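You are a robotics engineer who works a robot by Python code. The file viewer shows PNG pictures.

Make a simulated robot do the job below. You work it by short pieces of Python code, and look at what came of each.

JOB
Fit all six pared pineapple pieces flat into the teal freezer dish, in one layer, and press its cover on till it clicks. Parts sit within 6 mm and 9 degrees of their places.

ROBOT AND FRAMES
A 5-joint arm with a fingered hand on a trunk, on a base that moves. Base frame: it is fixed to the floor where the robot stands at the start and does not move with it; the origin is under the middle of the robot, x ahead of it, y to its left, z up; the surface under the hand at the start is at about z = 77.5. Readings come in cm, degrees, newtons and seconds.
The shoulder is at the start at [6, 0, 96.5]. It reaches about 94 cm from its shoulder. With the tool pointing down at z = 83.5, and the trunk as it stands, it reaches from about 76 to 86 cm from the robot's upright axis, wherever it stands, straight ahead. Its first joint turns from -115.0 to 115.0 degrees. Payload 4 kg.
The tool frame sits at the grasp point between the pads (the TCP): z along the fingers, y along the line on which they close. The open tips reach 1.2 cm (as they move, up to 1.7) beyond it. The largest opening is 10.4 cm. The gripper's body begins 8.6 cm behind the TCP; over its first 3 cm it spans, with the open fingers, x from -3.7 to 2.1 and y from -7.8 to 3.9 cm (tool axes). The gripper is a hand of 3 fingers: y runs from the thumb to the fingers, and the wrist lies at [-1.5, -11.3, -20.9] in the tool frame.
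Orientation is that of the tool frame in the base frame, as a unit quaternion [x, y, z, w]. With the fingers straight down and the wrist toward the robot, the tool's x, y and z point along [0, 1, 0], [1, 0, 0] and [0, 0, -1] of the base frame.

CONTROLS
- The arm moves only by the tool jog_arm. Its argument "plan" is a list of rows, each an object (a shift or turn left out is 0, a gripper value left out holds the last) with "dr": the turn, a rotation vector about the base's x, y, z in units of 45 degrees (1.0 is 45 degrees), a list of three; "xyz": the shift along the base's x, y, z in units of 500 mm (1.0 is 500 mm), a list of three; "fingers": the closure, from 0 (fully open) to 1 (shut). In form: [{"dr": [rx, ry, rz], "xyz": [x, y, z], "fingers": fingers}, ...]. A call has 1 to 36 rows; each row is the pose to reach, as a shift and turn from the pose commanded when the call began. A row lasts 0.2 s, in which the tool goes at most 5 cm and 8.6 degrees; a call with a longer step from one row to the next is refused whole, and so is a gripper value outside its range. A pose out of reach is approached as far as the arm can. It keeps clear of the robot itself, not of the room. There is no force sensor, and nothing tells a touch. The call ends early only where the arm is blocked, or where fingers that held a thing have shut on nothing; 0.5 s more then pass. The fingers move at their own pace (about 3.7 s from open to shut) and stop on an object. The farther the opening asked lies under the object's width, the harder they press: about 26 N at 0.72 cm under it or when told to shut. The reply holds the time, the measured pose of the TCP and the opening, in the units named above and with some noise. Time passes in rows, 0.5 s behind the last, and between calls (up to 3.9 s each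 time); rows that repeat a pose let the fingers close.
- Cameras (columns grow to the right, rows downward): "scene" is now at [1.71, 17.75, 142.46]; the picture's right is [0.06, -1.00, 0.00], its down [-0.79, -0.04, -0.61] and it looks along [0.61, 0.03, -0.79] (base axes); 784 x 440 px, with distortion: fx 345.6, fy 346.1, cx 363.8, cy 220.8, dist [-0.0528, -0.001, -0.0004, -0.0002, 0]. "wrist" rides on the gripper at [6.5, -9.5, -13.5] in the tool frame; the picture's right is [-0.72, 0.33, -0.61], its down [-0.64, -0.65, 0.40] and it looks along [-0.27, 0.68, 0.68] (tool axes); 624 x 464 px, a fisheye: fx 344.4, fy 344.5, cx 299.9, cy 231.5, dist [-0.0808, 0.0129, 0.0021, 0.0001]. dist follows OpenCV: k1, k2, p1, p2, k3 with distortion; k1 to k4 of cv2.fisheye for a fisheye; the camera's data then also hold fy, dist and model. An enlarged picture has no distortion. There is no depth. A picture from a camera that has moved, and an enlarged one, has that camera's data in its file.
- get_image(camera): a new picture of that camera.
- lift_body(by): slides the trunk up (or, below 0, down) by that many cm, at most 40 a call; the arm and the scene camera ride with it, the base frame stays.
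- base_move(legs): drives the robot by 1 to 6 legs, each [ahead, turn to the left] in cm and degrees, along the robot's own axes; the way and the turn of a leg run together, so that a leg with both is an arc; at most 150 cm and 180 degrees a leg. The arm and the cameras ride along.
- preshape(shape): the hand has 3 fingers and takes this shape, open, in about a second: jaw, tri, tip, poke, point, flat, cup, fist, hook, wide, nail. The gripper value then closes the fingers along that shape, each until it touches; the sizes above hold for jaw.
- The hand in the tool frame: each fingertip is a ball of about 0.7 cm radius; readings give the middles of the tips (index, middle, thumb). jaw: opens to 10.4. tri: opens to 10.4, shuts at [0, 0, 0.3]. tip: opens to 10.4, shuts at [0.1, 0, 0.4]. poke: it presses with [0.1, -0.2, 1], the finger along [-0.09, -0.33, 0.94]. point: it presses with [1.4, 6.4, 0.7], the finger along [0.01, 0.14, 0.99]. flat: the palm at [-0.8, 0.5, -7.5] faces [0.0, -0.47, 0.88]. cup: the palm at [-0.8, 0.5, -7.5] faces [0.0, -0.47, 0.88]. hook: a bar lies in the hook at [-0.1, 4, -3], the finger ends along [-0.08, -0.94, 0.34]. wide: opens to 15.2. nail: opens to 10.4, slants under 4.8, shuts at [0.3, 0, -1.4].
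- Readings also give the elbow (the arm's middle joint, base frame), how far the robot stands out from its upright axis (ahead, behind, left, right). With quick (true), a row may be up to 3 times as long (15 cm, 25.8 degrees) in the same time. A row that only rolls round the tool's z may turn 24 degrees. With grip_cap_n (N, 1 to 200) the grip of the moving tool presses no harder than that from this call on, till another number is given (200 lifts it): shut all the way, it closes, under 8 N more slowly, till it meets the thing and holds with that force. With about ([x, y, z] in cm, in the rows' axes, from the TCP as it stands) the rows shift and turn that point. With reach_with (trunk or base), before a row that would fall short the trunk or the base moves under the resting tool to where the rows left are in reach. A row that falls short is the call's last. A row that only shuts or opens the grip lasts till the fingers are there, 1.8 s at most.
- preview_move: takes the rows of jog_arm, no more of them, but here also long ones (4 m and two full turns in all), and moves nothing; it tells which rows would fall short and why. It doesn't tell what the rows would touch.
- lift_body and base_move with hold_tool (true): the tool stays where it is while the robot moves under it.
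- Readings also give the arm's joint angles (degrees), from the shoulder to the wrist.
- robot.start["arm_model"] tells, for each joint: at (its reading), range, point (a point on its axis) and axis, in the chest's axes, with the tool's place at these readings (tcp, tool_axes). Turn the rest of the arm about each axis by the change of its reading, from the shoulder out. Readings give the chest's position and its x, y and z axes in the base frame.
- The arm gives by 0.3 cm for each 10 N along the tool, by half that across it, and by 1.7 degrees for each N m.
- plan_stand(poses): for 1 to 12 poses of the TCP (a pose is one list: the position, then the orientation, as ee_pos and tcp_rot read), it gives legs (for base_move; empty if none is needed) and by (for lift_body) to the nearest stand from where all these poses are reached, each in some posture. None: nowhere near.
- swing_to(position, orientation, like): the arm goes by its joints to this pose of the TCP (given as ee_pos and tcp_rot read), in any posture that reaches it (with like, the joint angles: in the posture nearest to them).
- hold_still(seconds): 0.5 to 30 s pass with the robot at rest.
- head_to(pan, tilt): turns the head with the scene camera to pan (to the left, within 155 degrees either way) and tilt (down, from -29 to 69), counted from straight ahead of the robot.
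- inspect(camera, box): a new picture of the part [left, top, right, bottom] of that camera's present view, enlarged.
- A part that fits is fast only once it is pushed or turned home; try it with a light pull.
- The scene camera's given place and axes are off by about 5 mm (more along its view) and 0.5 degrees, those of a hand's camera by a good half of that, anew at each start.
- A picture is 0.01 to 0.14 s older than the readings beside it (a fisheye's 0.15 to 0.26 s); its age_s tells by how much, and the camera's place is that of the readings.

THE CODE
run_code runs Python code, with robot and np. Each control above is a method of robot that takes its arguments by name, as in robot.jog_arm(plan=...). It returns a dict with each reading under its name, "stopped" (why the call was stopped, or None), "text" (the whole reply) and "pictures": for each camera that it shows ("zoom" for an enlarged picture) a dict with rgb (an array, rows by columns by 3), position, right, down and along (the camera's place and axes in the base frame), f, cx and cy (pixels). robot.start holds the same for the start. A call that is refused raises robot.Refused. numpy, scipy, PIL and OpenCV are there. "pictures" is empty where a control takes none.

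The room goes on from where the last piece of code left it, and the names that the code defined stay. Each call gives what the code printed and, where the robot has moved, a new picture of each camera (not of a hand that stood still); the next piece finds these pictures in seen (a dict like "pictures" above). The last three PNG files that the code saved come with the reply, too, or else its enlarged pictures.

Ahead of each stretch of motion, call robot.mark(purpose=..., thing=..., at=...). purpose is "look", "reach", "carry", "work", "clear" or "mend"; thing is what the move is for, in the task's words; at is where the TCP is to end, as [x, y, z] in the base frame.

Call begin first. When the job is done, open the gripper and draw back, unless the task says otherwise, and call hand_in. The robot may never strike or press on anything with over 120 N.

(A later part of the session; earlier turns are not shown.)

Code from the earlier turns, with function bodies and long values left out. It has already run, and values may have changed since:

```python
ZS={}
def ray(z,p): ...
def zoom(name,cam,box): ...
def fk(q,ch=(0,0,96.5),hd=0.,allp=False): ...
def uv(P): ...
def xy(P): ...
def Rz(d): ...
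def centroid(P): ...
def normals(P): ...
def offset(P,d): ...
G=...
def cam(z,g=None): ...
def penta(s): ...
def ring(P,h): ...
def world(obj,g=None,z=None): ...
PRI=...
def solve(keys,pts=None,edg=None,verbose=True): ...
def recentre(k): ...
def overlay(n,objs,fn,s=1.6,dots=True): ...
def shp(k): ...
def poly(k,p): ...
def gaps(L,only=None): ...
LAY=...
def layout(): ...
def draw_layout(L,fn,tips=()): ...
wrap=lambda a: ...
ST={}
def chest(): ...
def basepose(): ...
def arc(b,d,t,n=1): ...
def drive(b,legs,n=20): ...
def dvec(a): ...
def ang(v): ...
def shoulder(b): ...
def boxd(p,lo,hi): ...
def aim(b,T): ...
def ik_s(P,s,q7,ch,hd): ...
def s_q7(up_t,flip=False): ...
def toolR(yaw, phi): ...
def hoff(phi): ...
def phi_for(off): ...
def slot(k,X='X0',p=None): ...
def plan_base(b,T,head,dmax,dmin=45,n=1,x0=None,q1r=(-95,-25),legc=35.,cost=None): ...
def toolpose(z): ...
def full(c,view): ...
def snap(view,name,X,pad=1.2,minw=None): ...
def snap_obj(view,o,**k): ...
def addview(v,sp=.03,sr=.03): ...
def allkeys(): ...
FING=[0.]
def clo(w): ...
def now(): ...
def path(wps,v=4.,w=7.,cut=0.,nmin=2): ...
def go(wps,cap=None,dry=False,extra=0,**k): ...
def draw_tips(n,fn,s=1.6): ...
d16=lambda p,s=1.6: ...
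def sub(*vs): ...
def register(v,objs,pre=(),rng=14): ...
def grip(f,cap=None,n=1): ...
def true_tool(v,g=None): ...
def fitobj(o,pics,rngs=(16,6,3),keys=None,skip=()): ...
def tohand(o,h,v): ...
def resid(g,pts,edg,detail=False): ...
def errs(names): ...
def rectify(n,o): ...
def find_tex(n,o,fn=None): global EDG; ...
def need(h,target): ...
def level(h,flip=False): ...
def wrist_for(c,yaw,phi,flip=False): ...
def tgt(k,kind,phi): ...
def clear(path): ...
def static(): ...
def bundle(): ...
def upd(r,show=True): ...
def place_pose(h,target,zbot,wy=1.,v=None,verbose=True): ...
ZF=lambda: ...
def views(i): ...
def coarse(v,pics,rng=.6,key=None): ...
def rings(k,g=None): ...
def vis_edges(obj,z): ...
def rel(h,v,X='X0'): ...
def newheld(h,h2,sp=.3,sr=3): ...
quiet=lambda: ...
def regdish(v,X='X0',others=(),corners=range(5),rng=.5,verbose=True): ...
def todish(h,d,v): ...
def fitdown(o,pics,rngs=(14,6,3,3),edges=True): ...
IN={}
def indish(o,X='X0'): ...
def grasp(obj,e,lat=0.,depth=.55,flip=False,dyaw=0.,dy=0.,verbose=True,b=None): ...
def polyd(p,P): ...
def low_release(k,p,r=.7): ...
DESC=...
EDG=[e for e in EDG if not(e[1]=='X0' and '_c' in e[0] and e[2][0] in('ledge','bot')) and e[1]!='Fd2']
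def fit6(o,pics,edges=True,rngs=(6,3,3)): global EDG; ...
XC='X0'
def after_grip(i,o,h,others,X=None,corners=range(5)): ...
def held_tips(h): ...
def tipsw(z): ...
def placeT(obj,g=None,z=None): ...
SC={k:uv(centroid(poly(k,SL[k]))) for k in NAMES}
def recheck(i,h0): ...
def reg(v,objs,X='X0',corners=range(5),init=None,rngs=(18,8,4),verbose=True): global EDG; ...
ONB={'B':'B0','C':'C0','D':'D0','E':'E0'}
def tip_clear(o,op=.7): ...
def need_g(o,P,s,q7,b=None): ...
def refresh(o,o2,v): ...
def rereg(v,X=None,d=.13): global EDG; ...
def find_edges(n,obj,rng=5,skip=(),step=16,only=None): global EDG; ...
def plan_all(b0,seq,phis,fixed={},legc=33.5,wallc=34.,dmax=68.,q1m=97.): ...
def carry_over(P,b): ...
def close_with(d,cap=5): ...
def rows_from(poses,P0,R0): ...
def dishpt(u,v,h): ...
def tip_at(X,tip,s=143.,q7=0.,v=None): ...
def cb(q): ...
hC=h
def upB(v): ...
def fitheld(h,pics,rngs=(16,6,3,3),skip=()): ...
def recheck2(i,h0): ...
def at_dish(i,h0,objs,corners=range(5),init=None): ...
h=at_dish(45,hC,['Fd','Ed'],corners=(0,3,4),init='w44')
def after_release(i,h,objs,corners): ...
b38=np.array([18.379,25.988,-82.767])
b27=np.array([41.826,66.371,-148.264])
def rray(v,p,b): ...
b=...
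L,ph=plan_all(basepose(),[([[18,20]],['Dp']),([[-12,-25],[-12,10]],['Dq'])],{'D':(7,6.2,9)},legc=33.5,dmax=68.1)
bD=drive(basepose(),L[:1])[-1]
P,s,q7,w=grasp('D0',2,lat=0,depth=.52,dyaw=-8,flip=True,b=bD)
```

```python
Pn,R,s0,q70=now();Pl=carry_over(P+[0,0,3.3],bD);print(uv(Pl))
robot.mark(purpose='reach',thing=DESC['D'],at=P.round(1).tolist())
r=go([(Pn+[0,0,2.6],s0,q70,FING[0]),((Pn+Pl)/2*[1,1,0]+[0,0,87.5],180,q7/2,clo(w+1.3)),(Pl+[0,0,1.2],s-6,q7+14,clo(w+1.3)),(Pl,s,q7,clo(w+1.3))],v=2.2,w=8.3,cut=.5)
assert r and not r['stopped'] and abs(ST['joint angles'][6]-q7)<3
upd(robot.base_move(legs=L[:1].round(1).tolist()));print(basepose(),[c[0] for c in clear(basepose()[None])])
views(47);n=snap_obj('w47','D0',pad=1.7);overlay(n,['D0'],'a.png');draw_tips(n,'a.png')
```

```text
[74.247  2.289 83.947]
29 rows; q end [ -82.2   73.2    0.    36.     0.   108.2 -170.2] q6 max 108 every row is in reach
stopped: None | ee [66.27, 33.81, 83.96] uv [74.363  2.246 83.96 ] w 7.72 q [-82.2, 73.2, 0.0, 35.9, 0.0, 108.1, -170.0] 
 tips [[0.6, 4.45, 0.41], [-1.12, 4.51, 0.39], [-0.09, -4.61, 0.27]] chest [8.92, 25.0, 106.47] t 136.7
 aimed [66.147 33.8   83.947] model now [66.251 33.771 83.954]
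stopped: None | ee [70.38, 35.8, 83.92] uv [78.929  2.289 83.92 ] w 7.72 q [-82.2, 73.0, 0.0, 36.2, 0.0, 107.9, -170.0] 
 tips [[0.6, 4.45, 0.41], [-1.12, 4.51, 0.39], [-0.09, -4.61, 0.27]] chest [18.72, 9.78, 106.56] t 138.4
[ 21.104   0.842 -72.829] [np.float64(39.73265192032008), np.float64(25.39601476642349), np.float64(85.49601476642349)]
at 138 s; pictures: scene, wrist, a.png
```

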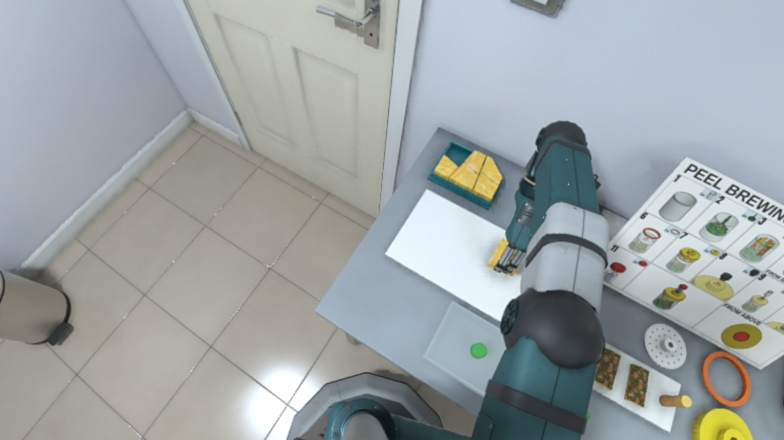

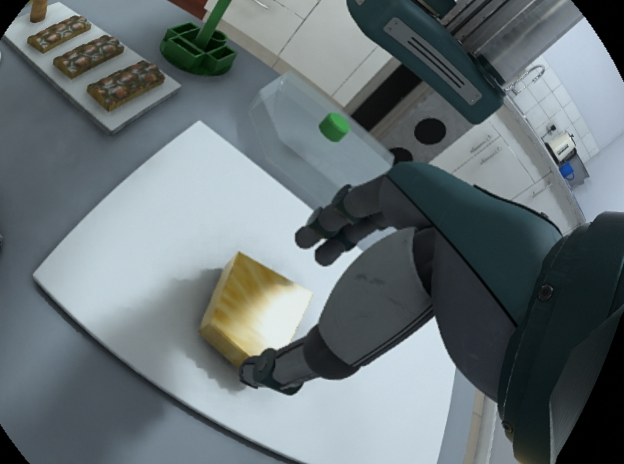

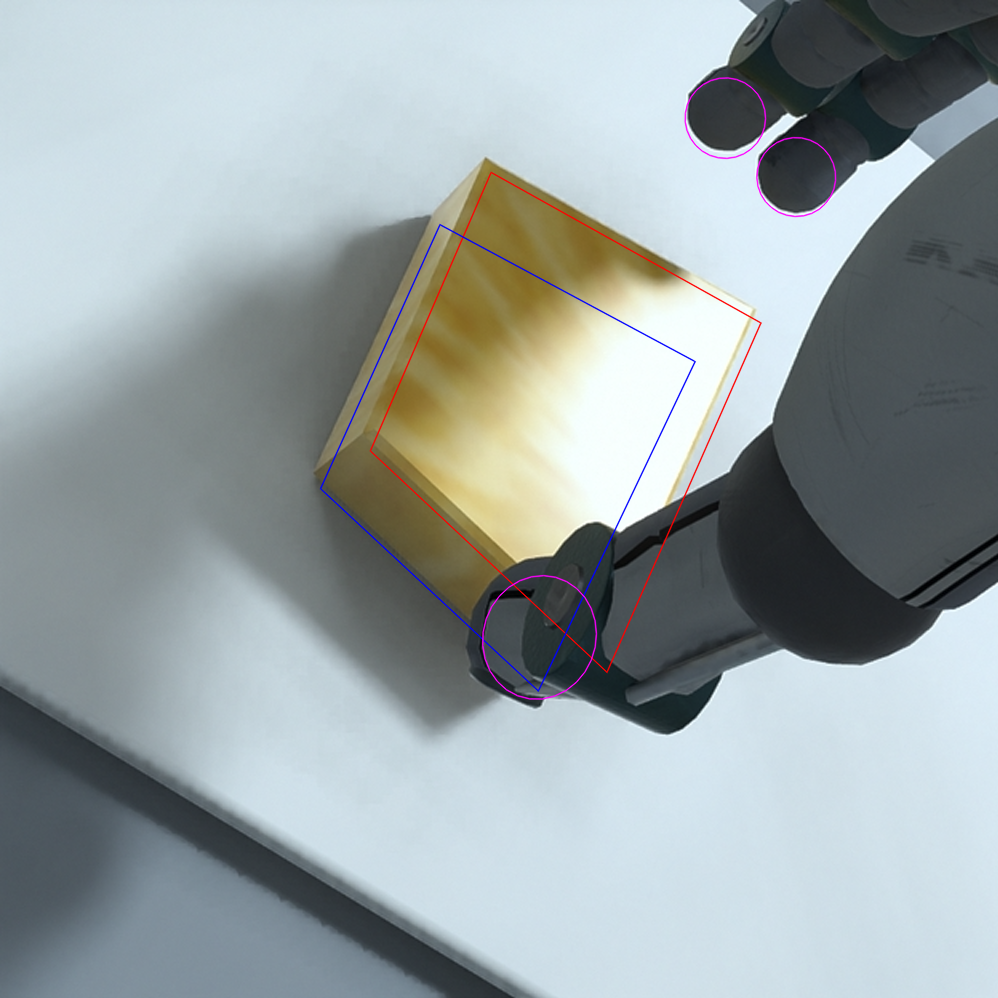

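```python
pts=[('w47_D0','D0',rg,i,d16(p)) for rg,i,p in [('sh',2,(486,157)),('sh',3,(756,309)),('bot',1,(314,472))]]
solve(['vieww47'],pts,[]);reg('w47',['D0'],X=None,rngs=(8,4))
P,s,q7,w=grasp('D0',2,lat=0,depth=.5,dyaw=-8,flip=True);print(q7)
off=now()[0]-true_tool('w47')[0];print(off)
go([(P+off+[0,0,1.8],s,q7,FING[0]),(P+off,s,q7,FING[0])],v=1.2,cut=.4,extra=3)
views(48);reg('w48',['D0'],X=None,init='w47',rngs=(24,10,4));print('TCP error',uv(true_tool('w48')[0]-P));overlay('w48_D0',['D0'],'a.png');draw_tips('w48_D0','a.png')
```

```text
rms 0.5055151525613839 12
vieww47 [ 0.026  0.237 -0.06   0.037 -0.009 -0.017] +- [0.071 0.048 0.104 0.097 0.097 0.097]
rms 0.41744187914992253 101
vieww47 [-0.04   0.274 -0.119 -0.012 -0.04   0.052] +- [0.029 0.034 0.027 0.088 0.083 0.071]
w47_D0 Db0:0.2(7) Db1:-0.2(10) Db2v:-0.2(4) Ds2:-0.1(9) tex 65 rms 0.39
phi 6.2 width 6.25 along edges ['2.5/5.9', '4.3/5.9', '2.5/4.9'] depths [0.507 0.691 0.5  ] P [70.59  35.785 80.667] lowest release 1.21
-169.81925873424674
[ 0.082 -0.366  0.334]
8 rows; q end [ -81.8   76.4    0.    34.8    0.   106.3 -169.8] q6 max 108 every row is in reach
stopped: None | ee [70.74, 35.48, 80.92] uv [79.117  1.846 80.92 ] w 7.72 q [-81.7, 76.5, 0.0, 34.6, 0.0, 106.6, -169.8] 
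 tips [[0.6, 4.45, 0.41], [-1.12, 4.51, 0.39], [-0.09, -4.61, 0.27]] chest [18.72, 9.79, 106.56] t 140.1
 aimed [70.672 35.419 81.001] model now [70.669 35.282 81.001]
rms 0.29046977135354596 75
vieww48 [-0.001 -0.032 -0.043 -0.043 -0.036 -0.064] +- [0.026 0.032 0.028 0.091 0.087 0.076]
w48_D0 Db0:0.1(5) Db1:-0.1(10) Db2v:0.1(4) Ds2:-0.1(9) tex 41 rms 0.29
TCP error [-0.003 -0.287  0.124]
at 140 s; pictures: scene, wrist, a.png
```

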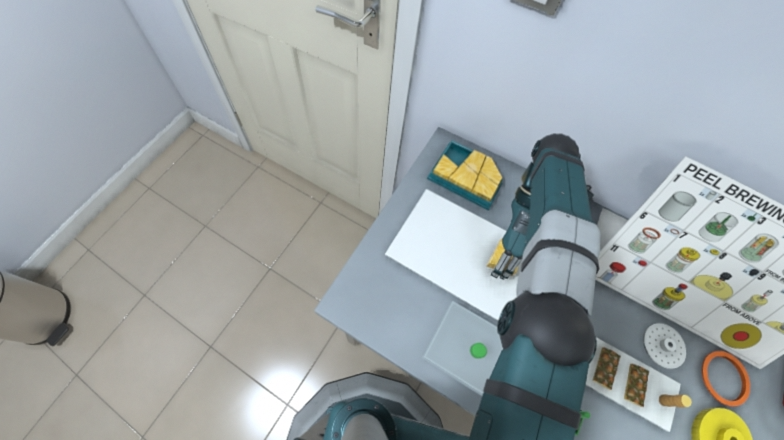

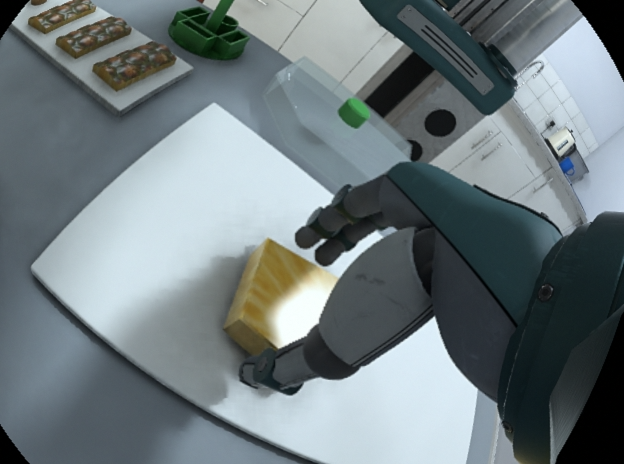

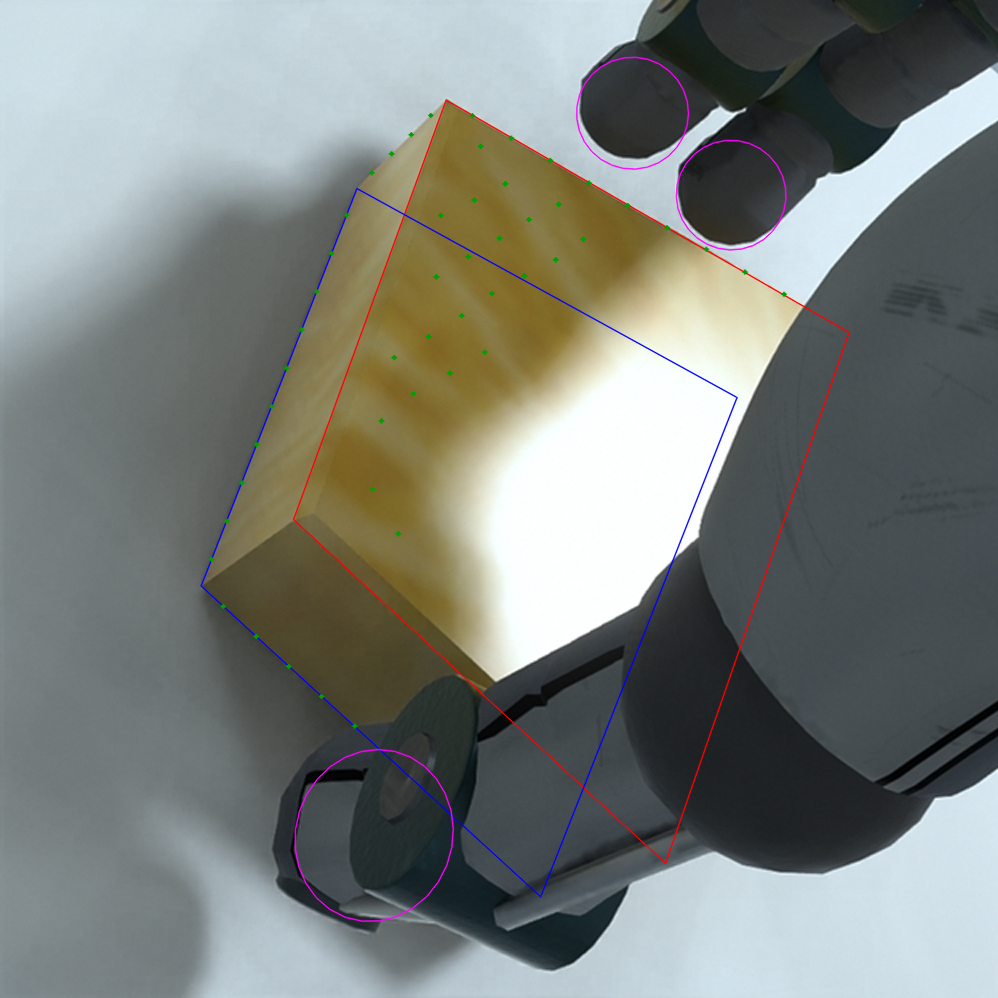

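```python
close_with(xy([0,.3,-.14]),6)
views(49);G['vieww49'][:]=G['vieww48'];tohand('D0','Dh','w49');newheld('Dh','Dh');n=snap_obj('w49','Dh',pad=1.4);fitheld('Dh',[n],rngs=(30,12,5,3,3))
w=world('Dh',None,ZS['w49']);print('bottom over board',w['bot'][:,2]-G['zt']-G['zb']);held_tips('Dh');overlay(n,['Dh'],'a.png');draw_tips(n,'a.png')
Rh,t,_=level('Dh');print('centre in tool',Rh@[*centroid(shp('D')),2.]+t)
```

```text
stopped: None | ee [70.53, 35.7, 80.76] uv [79.022  2.134 80.76 ] w 5.53 q [-82.0, 76.9, 0.0, 33.9, 0.0, 106.8, -169.6] 
 tips [[0.62, 3.07, 0.4], [-1.04, 3.54, 0.36], [-0.05, -3.82, 0.25]] chest [18.71, 9.79, 106.56] t 142.4
rms 0.48560811989851455 88
poseDh [-0.057 -0.096  2.264  0.068 -0.455  0.235 -2.662  0.1    0.099 -0.077] +- [0.027 0.069 0.106 0.234 0.312 0.176 0.846 0.1   0.2   4.776]
w49_Dh Db0:-0.0(4) Db1:0.0(10) Db2v:-0.1(4) Ds2:-0.0(9) tex 51 rms 0.69
bottom over board [-0.013 -0.053 -0.067 -0.022]
tips under top [0.536 0.736 0.547] lowest release 1.25 s,q7 [142.375  11.097]
centre in tool [-0.14  -0.024  0.241]
at 142 s; pictures: scene, wrist, a.png
```

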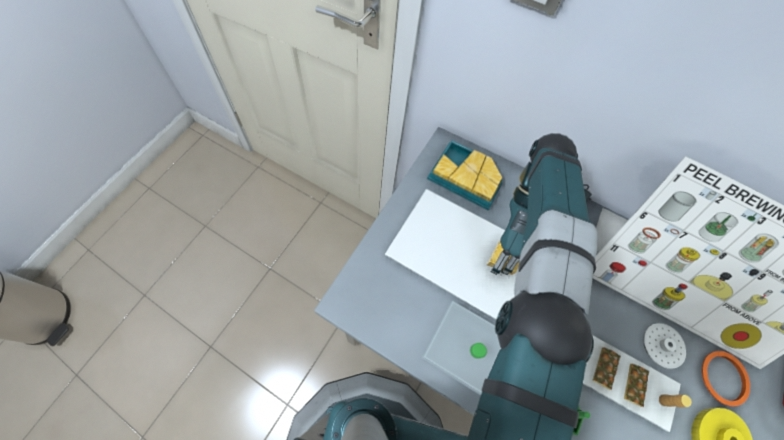

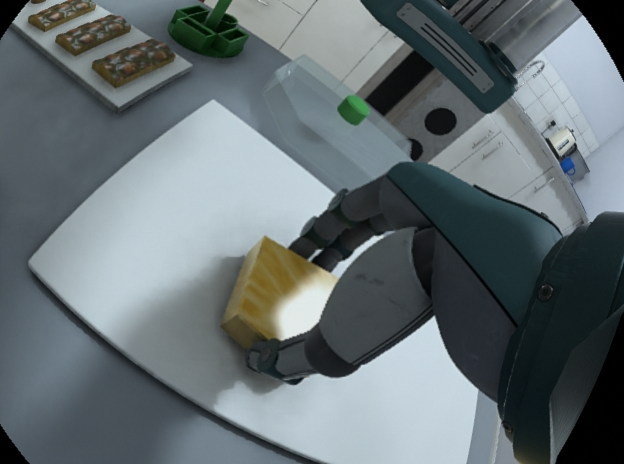

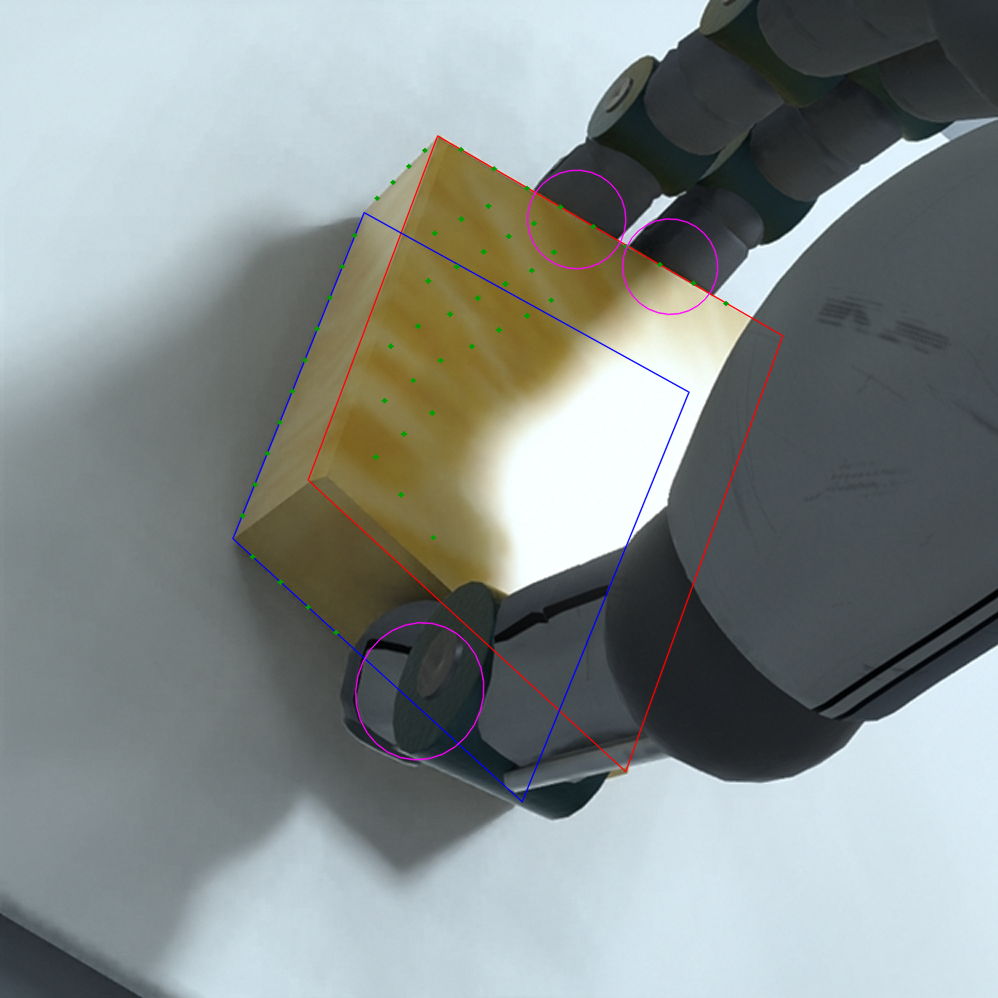

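```python
print(now()); print(basepose()); print(FING)
print(LAY); print(SC); print(level('Dh'))
```

```text
(array([70.598, 35.58 , 80.929]), array([[ 0.438, -0.898,  0.047],
       [-0.892, -0.441, -0.1  ],
       [ 0.11 ,  0.002, -0.994]]), np.float64(217.60000000000002), np.float64(-169.6))
[ 21.099   0.855 -72.853]
[1.0]
{'A': array([ 2.258, -4.454, 34.642]), 'B': array([   2.211,    0.002, -155.378]), 'C': array([ -3.074,  -4.598, 164.676]), 'D': array([  2.494,   5.027, 145.469]), 'E': array([-2.749,  5.177,  9.435]), 'F': array([  -3.224,    0.269, -101.877])}
{'A': array([97.537, 13.884]), 'B': array([98.066, 18.202]), 'C': array([92.643, 13.403]), 'D': array([98.081, 22.998]), 'E': array([92.562, 23.705]), 'F': array([92.644, 18.663])}
(array([[ 0.442, -0.889,  0.118],
       [-0.896, -0.445,  0.002],
       [ 0.051, -0.106, -0.993]]), array([-0.057, -0.096,  2.264]), array([142.375,  11.097]))
at 142 s; pictures: none, as the robot has not moved
```

```python
h='Dh';fx={'Dq':need(h,slot('D'))}; L,_=plan_all(basepose(),[([[-12,-11],[-14,-1]],['Dq'])],{},fx,legc=33.5,dmax=68.1)
bD=drive(basepose(),L)[-1]
Pn,R,s0,q70=now(); s,q7=level('Dh')[2]
for c in [(90,10),(92,12),(95,14),(97,16)]:
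    print(c, uv(carry_over(np.array([*xy(c),86.3]),bD)[:2]))
Pl=np.array([*xy([90,10]),86.3])
go([(Pn+[0,0,3.5],s0,q70,1),((Pn+Pl)/2*[1,1,0]+[0,0,87.5],180,(q7+q70)/2,1),(Pl,s,q7,1)],v=2.,w=8.,cut=.5,extra=3,dry=True)
```

```text
cost 26.357007667541342
[[-11.4, -11.9], [-13.6, -0.8]] -> [ 17.7  25.6 -85.6] clear [34.3 25.7 85.8]
     Dq head 0.9 (want 0.9) dist 68.1 q1 -86.5 phi 0.0
(90, 10) [95.027  1.518]
(92, 12) [96.537  3.909]
(95, 14) [99.023  6.521]
(97, 16) [100.533   8.913]
32 rows; q end [-83.6  47.1   0.   83.1   0.   12.1  11.1] q6 max 108 every row is in reach
NOT MOVED
at 142 s; pictures: scene, wrist
```

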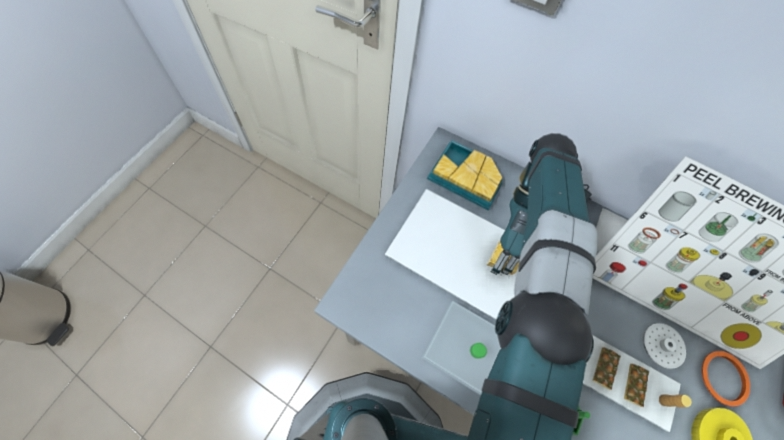

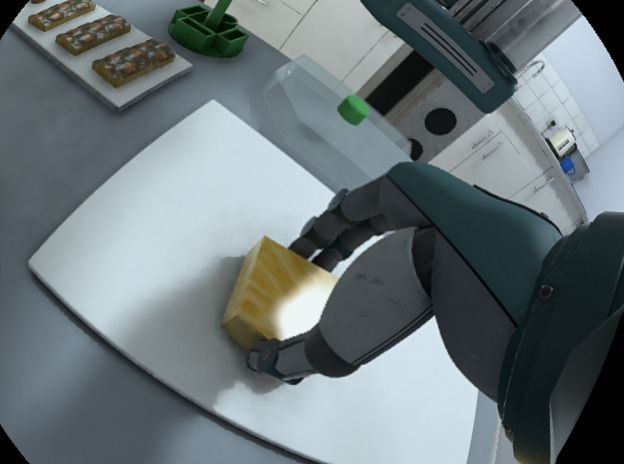

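```python
Pl=carry_over(np.array([*xy(SC['D']+[-4,0]),86.3]),bD); print(uv(Pl[:2]))
wp=[(Pn+[0,0,3.5],s0,q70,1),((Pn+Pl)/2*[1,1,0]+[0,0,87.5],180,(q7+q70)/2,1),(Pl,s,q7,1)]
if abs(uv(Pl[:2])[0]-90)<8 and abs(uv(Pl[:2])[1]-11)<8:
    robot.mark(purpose='carry',thing=DESC['D'],at=[*xy(SC['D']),82.1])
    go(wp,v=2.,w=8.,cut=.5,extra=3)
    h=recheck(50,'Dh')
    fx={'Dq':need(h,slot('D'))}; L,_=plan_all(basepose(),[([[-12,-11],[-14,-1]],['Dq'])],{},fx,legc=33.5,dmax=68.1)
```

```text
[96.144 15.096]
33 rows; q end [-86.5  59.5   0.   59.    0.   23.8  11.1] q6 max 108 every row is in reach
stopped: None | ee [80.56, 54.83, 86.17] uv [96.265 15.143 86.17 ] w 5.5 q [-86.5, 59.6, 0.0, 58.8, 0.0, 24.1, 11.3] 
 tips [[0.62, 3.07, 0.4], [-1.15, 3.37, 0.41], [0.0, -3.7, 0.32]] chest [18.72, 9.79, 106.56] t 149.1
 aimed [80.471 54.736 86.3  ] model now [80.465 54.784 86.348]
rms 0.4002584315247378 157
poseDh50 [-0.011 -0.157  2.25  -0.342  0.107  0.487 -3.635  0.102  0.102 -2.257] +- [0.028 0.041 0.038 0.572 0.429 0.203 0.706 0.1   0.2   5.469]
w50_Dh50 Db2v:-0.1(3) Ds2:-0.0(9) tex 135 rms 0.44
cost 27.070293066343268
[[-11.5, -13.1], [-14.1, -1.1]] -> [ 18.1  26.2 -87. ] clear [33.9 25.7 85.8]
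     Dq head 0.6 (want 0.6) dist 68.1 q1 -87.6 phi 0.0
at 149 s; pictures: scene, wrist, a.png
```

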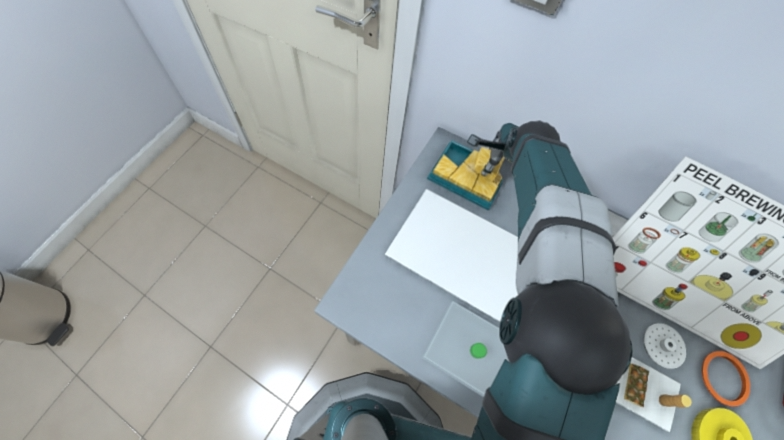

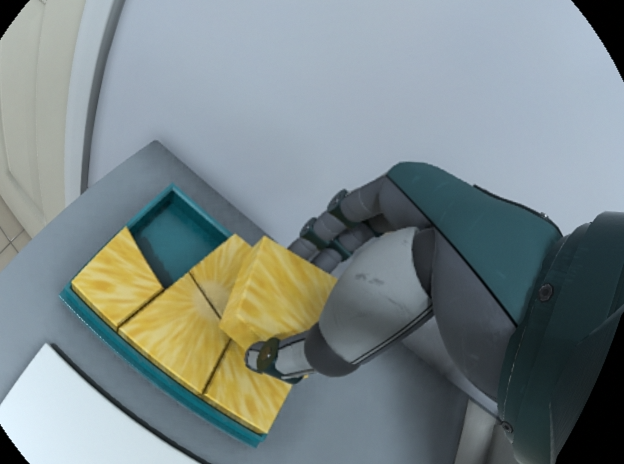

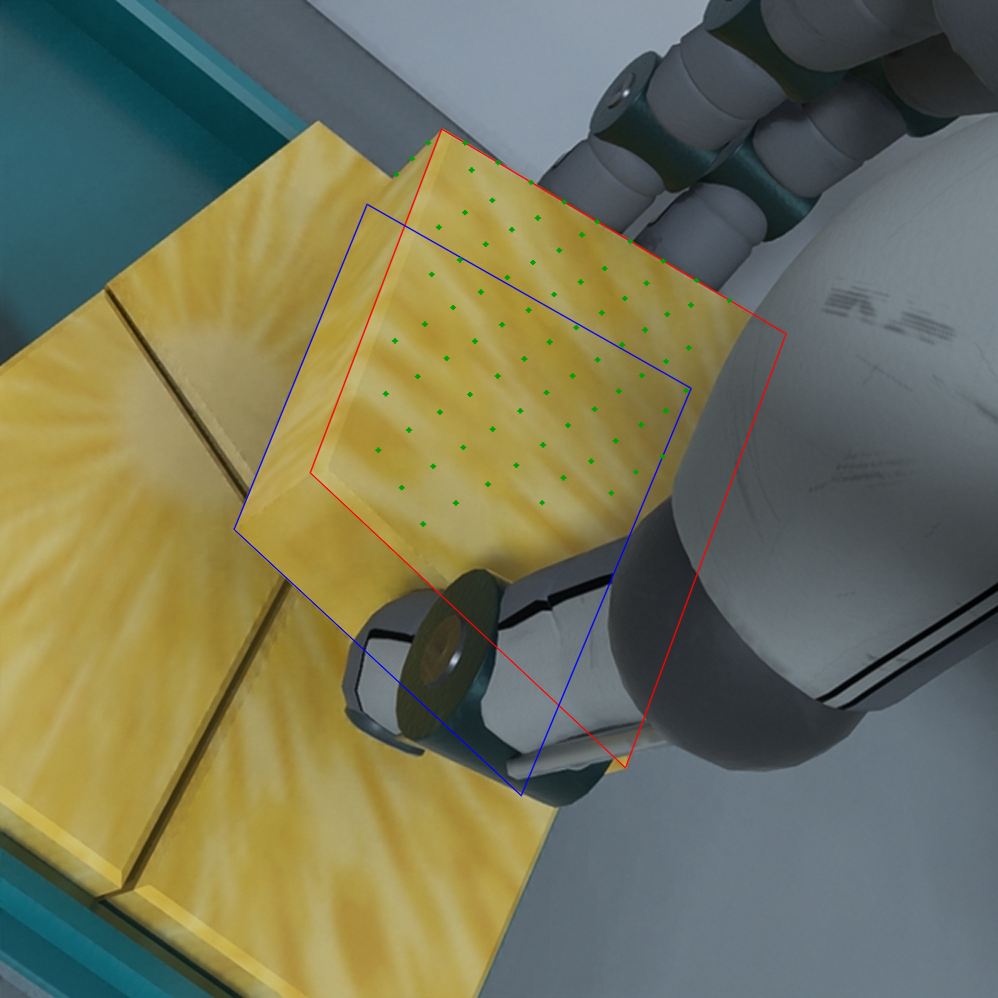

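```python
b0=basepose();pp=drive(b0,L,10);P=uv(now()[0][:2]);loc=Rz(-b0[2])[:2,:2]@(P-b0[:2])
T=np.array([b[:2]+Rz(b[2])[:2,:2]@loc for b in pp]);print(T.round(1).tolist())
if T[:,0].max()<98.5:
    r=robot.base_move(legs=L.round(2).tolist());upd(r);print(basepose())
    print(place_pose(h,slot('D'),ZF()+3.4,wy=1.3))
```

```text
[[96.2, 15.1], [96.1, 14.5], [96.1, 13.9], [96.1, 13.3], [96.0, 12.7], [95.9, 12.1], [95.8, 11.5], [95.7, 10.8], [95.6, 10.2], [95.5, 9.6], [95.3, 9.0], [95.2, 10.3], [95.1, 11.6], [95.0, 12.8], [94.9, 14.1], [94.8, 15.4], [94.7, 16.6], [94.7, 17.9], [94.6, 19.1], [94.5, 20.4], [94.4, 21.7]]
stopped: None | ee [75.97, 60.09, 86.12] uv [94.363 21.86  86.12 ] w 5.5 q [-86.5, 59.6, 0.0, 58.7, 0.0, 24.1, 11.2] 
 tips [[0.62, 3.07, 0.4], [-1.15, 3.37, 0.41], [0.0, -3.7, 0.32]] chest [5.21, 31.22, 106.43] t 151.5
[ 18.052  25.999 -86.797]
place q [-87.5  72.4  36.9  33.5  10.4] tilt(u,v) [0.063 0.001] yaw err 0.03
(array([78.916, 62.821, 84.215]), np.float64(142.8465606340983), np.float64(10.398122557489094))
at 152 s; pictures: scene, wrist
```

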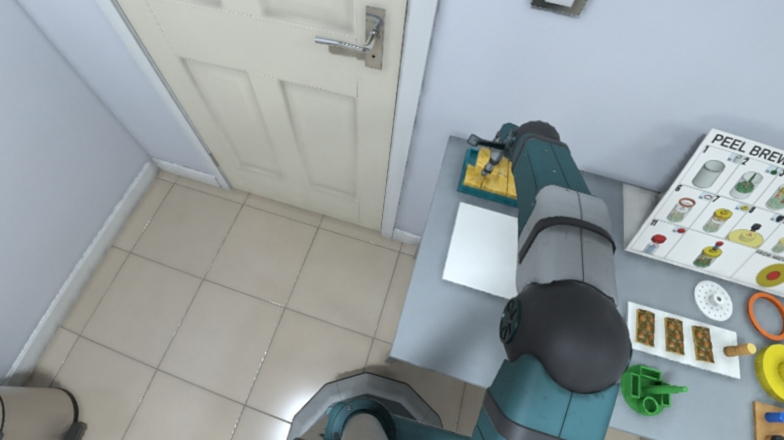

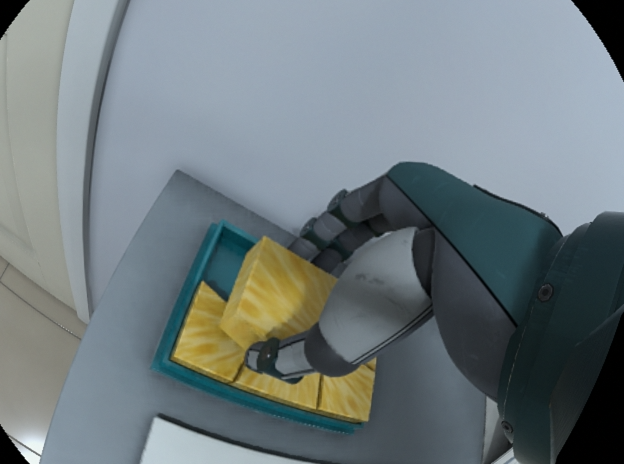

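```python
P,s,q7=place_pose(h,slot('D',p=LAY['D']+[.08,.2,0]),ZF()+3.5,wy=1.3)
Pn=now()[0]
go([(np.array([*(P[:2]*.8+Pn[:2]*.2),P[2]+1.0]),s,q7,1),(P,s,q7,1)],v=1.2,cut=.8,extra=3)
h2=at_dish(51,h,['Fd','Ed'],corners=(0,3,4))
```

```text
place q [-87.6  72.7  36.3  33.9  10.5] tilt(u,v) [0.141 0.002] yaw err 0.06
9 rows; q end [-87.6  72.7   0.   36.3   0.   33.9  10.5] q6 max 34 every row is in reach
stopped: None | ee [78.9, 63.0, 84.21] uv [98.256 23.239 84.21 ] w 5.5 q [-87.7, 72.5, 0.0, 36.7, 0.0, 33.6, 10.7] 
 tips [[0.62, 3.07, 0.4], [-1.15, 3.37, 0.41], [0.0, -3.7, 0.32]] chest [5.24, 31.17, 106.43] t 153.4
 aimed [78.903 63.033 84.315] model now [78.845 63.072 84.281]
rms 0.45544865684052144 137
poseDh51 [-0.01  -0.13   2.282 -0.407  0.23   0.407 -3.572  0.082  0.1   -2.155] +- [0.022 0.036 0.039 0.277 0.228 0.15  0.281 0.098 0.2   0.988]
w51_Dh51 Ds2:-0.1(9) tex 118 rms 0.50
rms 0.8041758412568014 371
vieww51 [ 0.106  0.022  0.142 -0.     0.183 -0.113] +- [0.011 0.006 0.007 0.017 0.032 0.008]
inliers 65 [ 0.112  0.017  0.146  0.015  0.201 -0.113]
w51_c0 Xo0:0.2(2) Xf0:1.6(2) Xi0:3.0(2) Xo4:-0.2(11) Xc4:-0.2(10) Xi4:0.1(9) 
w51_c3 Xo2:0.6(6) Xf2:-0.0(3) Xi2:-2.3(2) Xo3:-0.2(2) Xc2:0.4(5) Xc3:-0.1(10) Xi3:0.2(5) 
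w51_c4 Xo3:6.0(6) Xo4:0.7(8) 
w51_Ed Es0:0.0(3) Es2v:-2.1(3) tex 112 rms 0.30
w51_Fd  tex 162 rms 0.40
held: off place [0.123 0.264] yaw -0.02 height 3.31 lean(u,v) [ 0.078 -0.378]
{'Dw4': array([-0.204, -0.207]), 'Dw0': array([-0.061, -0.056]), 'BD': array([0.285, 0.416]), 'DE': array([0.198, 0.194])}
at 153 s; pictures: scene, wrist, a.png
```

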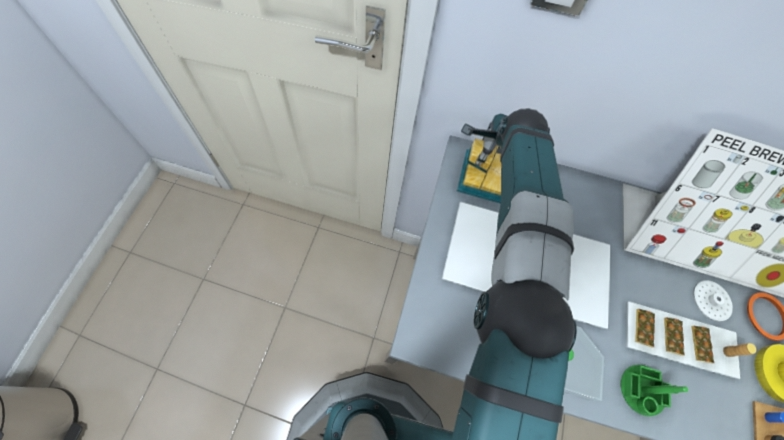

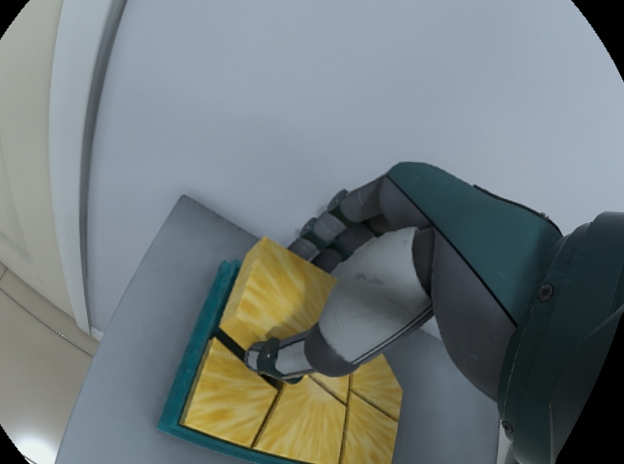

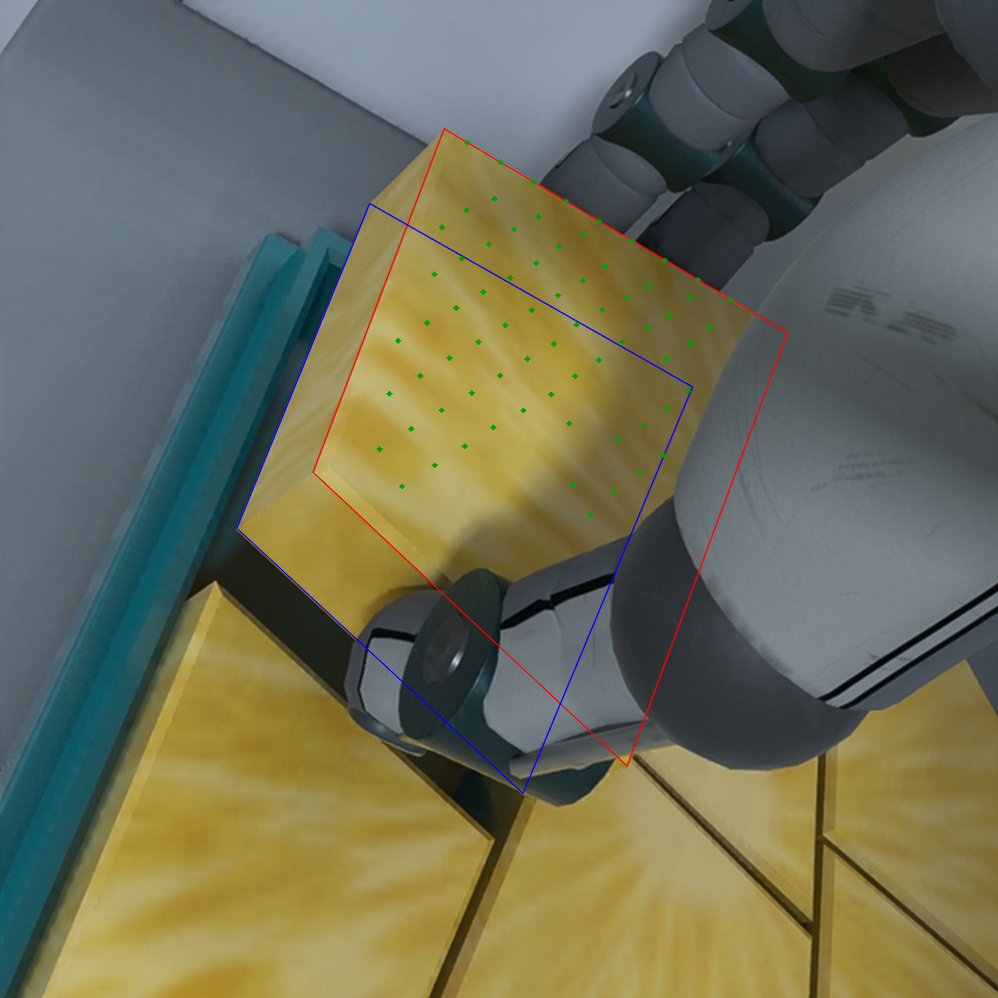

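```python
for d in [(0,0),(0,.03),(0.02,.03),(-.02,.03),(0,.06)]: print(d,gaps({**IN,'D':LAY['D']+[*d,0]},'D'))
h=h2
P1,s,q7=place_pose(h,slot('D',p=LAY['D']+[.10,.2,0]),ZF()+2.15,wy=1.3,v='w51')
P2,s,q7=place_pose(h,slot('D',p=LAY['D']+[.0,.03,0]),ZF()+1.8,wy=1.3,v='w51')
go([(P1,s,q7,1),(P2,s,q7,1)],v=.35,cut=.3,extra=3)
h2=at_dish(52,h,['Fd','Ed'],corners=(0,3,4),init='w51')
```

```text
(0, 0) {'Dw4': array([0.061, 0.057]), 'Dw0': array([0.062, 0.066]), 'BD': array([0.005, 0.134]), 'DE': array([0.162, 0.159])}
(0, 0.03) {'Dw4': array([0.031, 0.027]), 'Dw0': array([0.062, 0.066]), 'BD': array([0.035, 0.164]), 'DE': array([0.153, 0.15 ])}
(0.02, 0.03) {'Dw4': array([0.031, 0.027]), 'Dw0': array([0.042, 0.046]), 'BD': array([0.038, 0.167]), 'DE': array([0.172, 0.169])}
(-0.02, 0.03) {'Dw4': array([0.031, 0.027]), 'Dw0': array([0.082, 0.086]), 'BD': array([0.032, 0.161]), 'DE': array([0.134, 0.131])}
(0, 0.06) {'Dw4': array([ 0.001, -0.003]), 'Dw0': array([0.062, 0.066]), 'BD': array([0.064, 0.193]), 'DE': array([0.144, 0.141])}
place q [-87.7  73.4  36.8  32.5  10.5] tilt(u,v) [0.259 0.004] yaw err 0.11
place q [-87.6  73.4  37.5  31.9  10.4] tilt(u,v) [0.193 0.002] yaw err 0.08
9 rows; q end [-87.6  73.4   0.   37.5   0.   31.9  10.4] q6 max 33 every row is in reach
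stopped: None | ee [78.86, 62.77, 82.78] uv [98.121 23.048 82.78 ] w 5.5 q [-87.5, 73.7, 0.0, 36.8, 0.0, 32.3, 10.3] 
 tips [[0.62, 3.07, 0.4], [-1.15, 3.37, 0.41], [0.0, -3.7, 0.32]] chest [5.24, 31.17, 106.43] t 155.3
 aimed [78.83  62.813 82.774] model now [78.918 62.772 82.783]
rms 0.4807498545473976 136
poseDh52 [-0.012 -0.119  2.298 -0.436  0.453  0.45  -3.535  0.091  0.099 -2.099] +- [0.022 0.036 0.039 0.279 0.229 0.151 0.281 0.099 0.2   0.989]
w52_Dh52 Ds2:0.0(9) tex 117 rms 0.54
rms 0.7382253205339797 358
vieww52 [ 0.048 -0.054 -0.153  0.009  0.186 -0.11 ] +- [0.011 0.006 0.008 0.017 0.036 0.009]
inliers 75 [ 0.023 -0.068 -0.145  0.07   0.112 -0.108]
w52_c0 Xf0:1.7(2) Xo4:0.0(11) Xc4:-0.1(10) Xi4:0.2(9) 
w52_c3 Xo2:0.4(4) Xf2:-1.7(5) Xi2:-0.2(3) Xo3:0.1(11) Xc2:3.1(2) Xc3:0.0(11) Xi3:-0.1(10) 
w52_c4 Xo4:-0.4(8) 
w52_Ed Es2v:1.4(2) tex 100 rms 0.37
w52_Fd  tex 160 rms 0.36
held: off place [-0.014 -0.024] yaw 0.05 height 1.69 lean(u,v) [-0.047 -0.377]
{'Dw4': array([0.087, 0.078]), 'Dw0': array([0.079, 0.077]), 'BD': array([-0.017,  0.105]), 'DE': array([0.155, 0.157])}
at 155 s; pictures: scene, wrist, a.png
```

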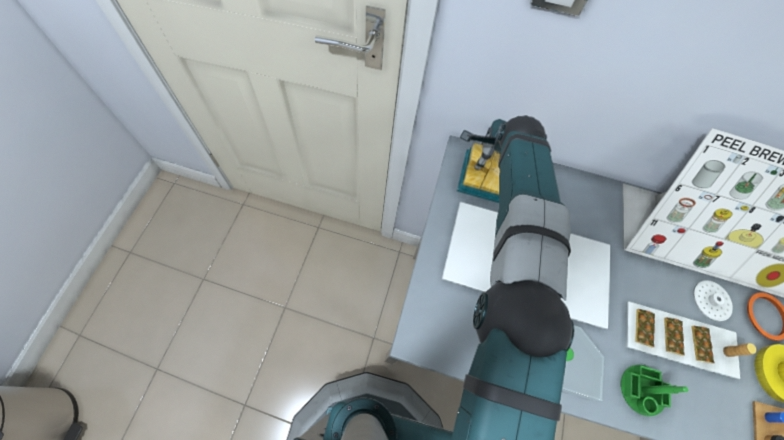

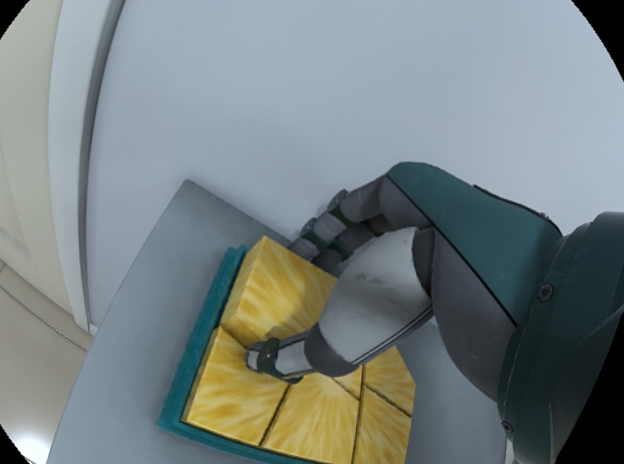

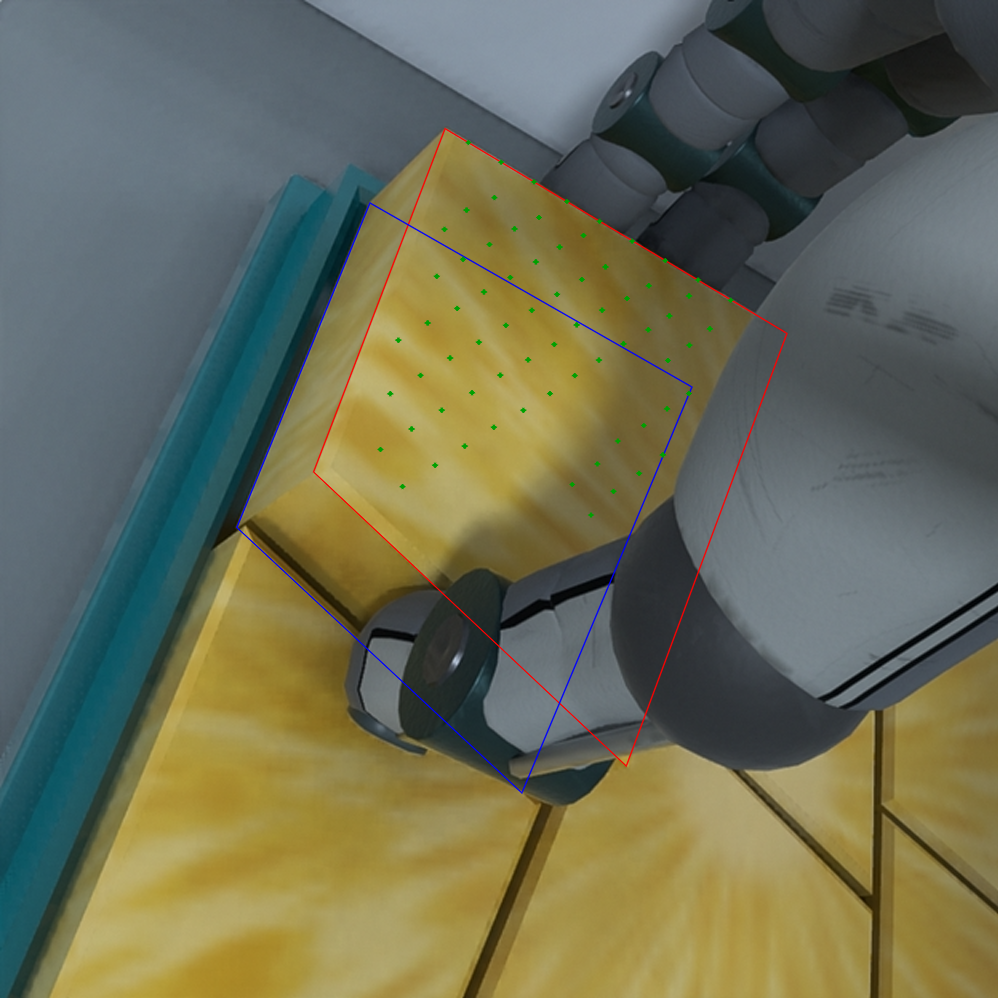

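```python
h=h2
r=robot.jog_arm(plan=[{'xyz':[0,0,-.2/50]}]+[{'xyz':[0,0,-.41/50]}]*3);upd(r)
h2=at_dish(53,h,['Fd','Ed'],corners=(0,3,4),init='w52')
```

```text
stopped: None | ee [79.0, 62.73, 82.35] uv [98.231 22.952 82.35 ] w 5.5 q [-87.5, 74.2, 0.0, 36.5, 0.0, 32.2, 10.3] 
 tips [[0.62, 3.07, 0.4], [-1.15, 3.37, 0.41], [0.0, -3.7, 0.32]] chest [5.23, 31.17, 106.44] t 156.2
rms 0.47932003990279815 139
poseDh53 [-0.015 -0.122  2.292 -0.429  0.234  0.428 -3.509  0.098  0.101 -2.005] +- [0.022 0.036 0.039 0.276 0.228 0.15  0.281 0.098 0.2   0.989]
w53_Dh53 Ds2:0.0(9) tex 120 rms 0.54
rms 0.7352218533508633 347
vieww53 [ 0.019  0.004  0.045  0.035  0.213 -0.063] +- [0.012 0.006 0.008 0.017 0.037 0.009]
inliers 71 [ 0.023  0.012  0.043  0.015  0.219 -0.075]
w53_c0 Xo0:0.2(2) Xo4:-0.1(11) Xc4:-0.1(10) Xi4:0.1(9) 
w53_c3 Xo2:0.4(4) Xf2:-1.3(6) Xi2:0.8(4) Xo3:0.2(11) Xc2:2.8(2) Xc3:-0.0(10) Xi3:-0.4(10) 
w53_c4 Xo3:6.4(5) Xo4:0.4(8) 
w53_Ed Es2v:-1.6(3) tex 92 rms 0.47
w53_Fd  tex 160 rms 0.45
held: off place [-0.007 -0.037] yaw 0.01 height 1.35 lean(u,v) [ 0.224 -0.187]
{'Dw4': array([0.098, 0.094]), 'Dw0': array([0.07 , 0.073]), 'BD': array([-0.032,  0.096]), 'DE': array([0.167, 0.164])}
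at 156 s; pictures: scene, wrist, a.png
```

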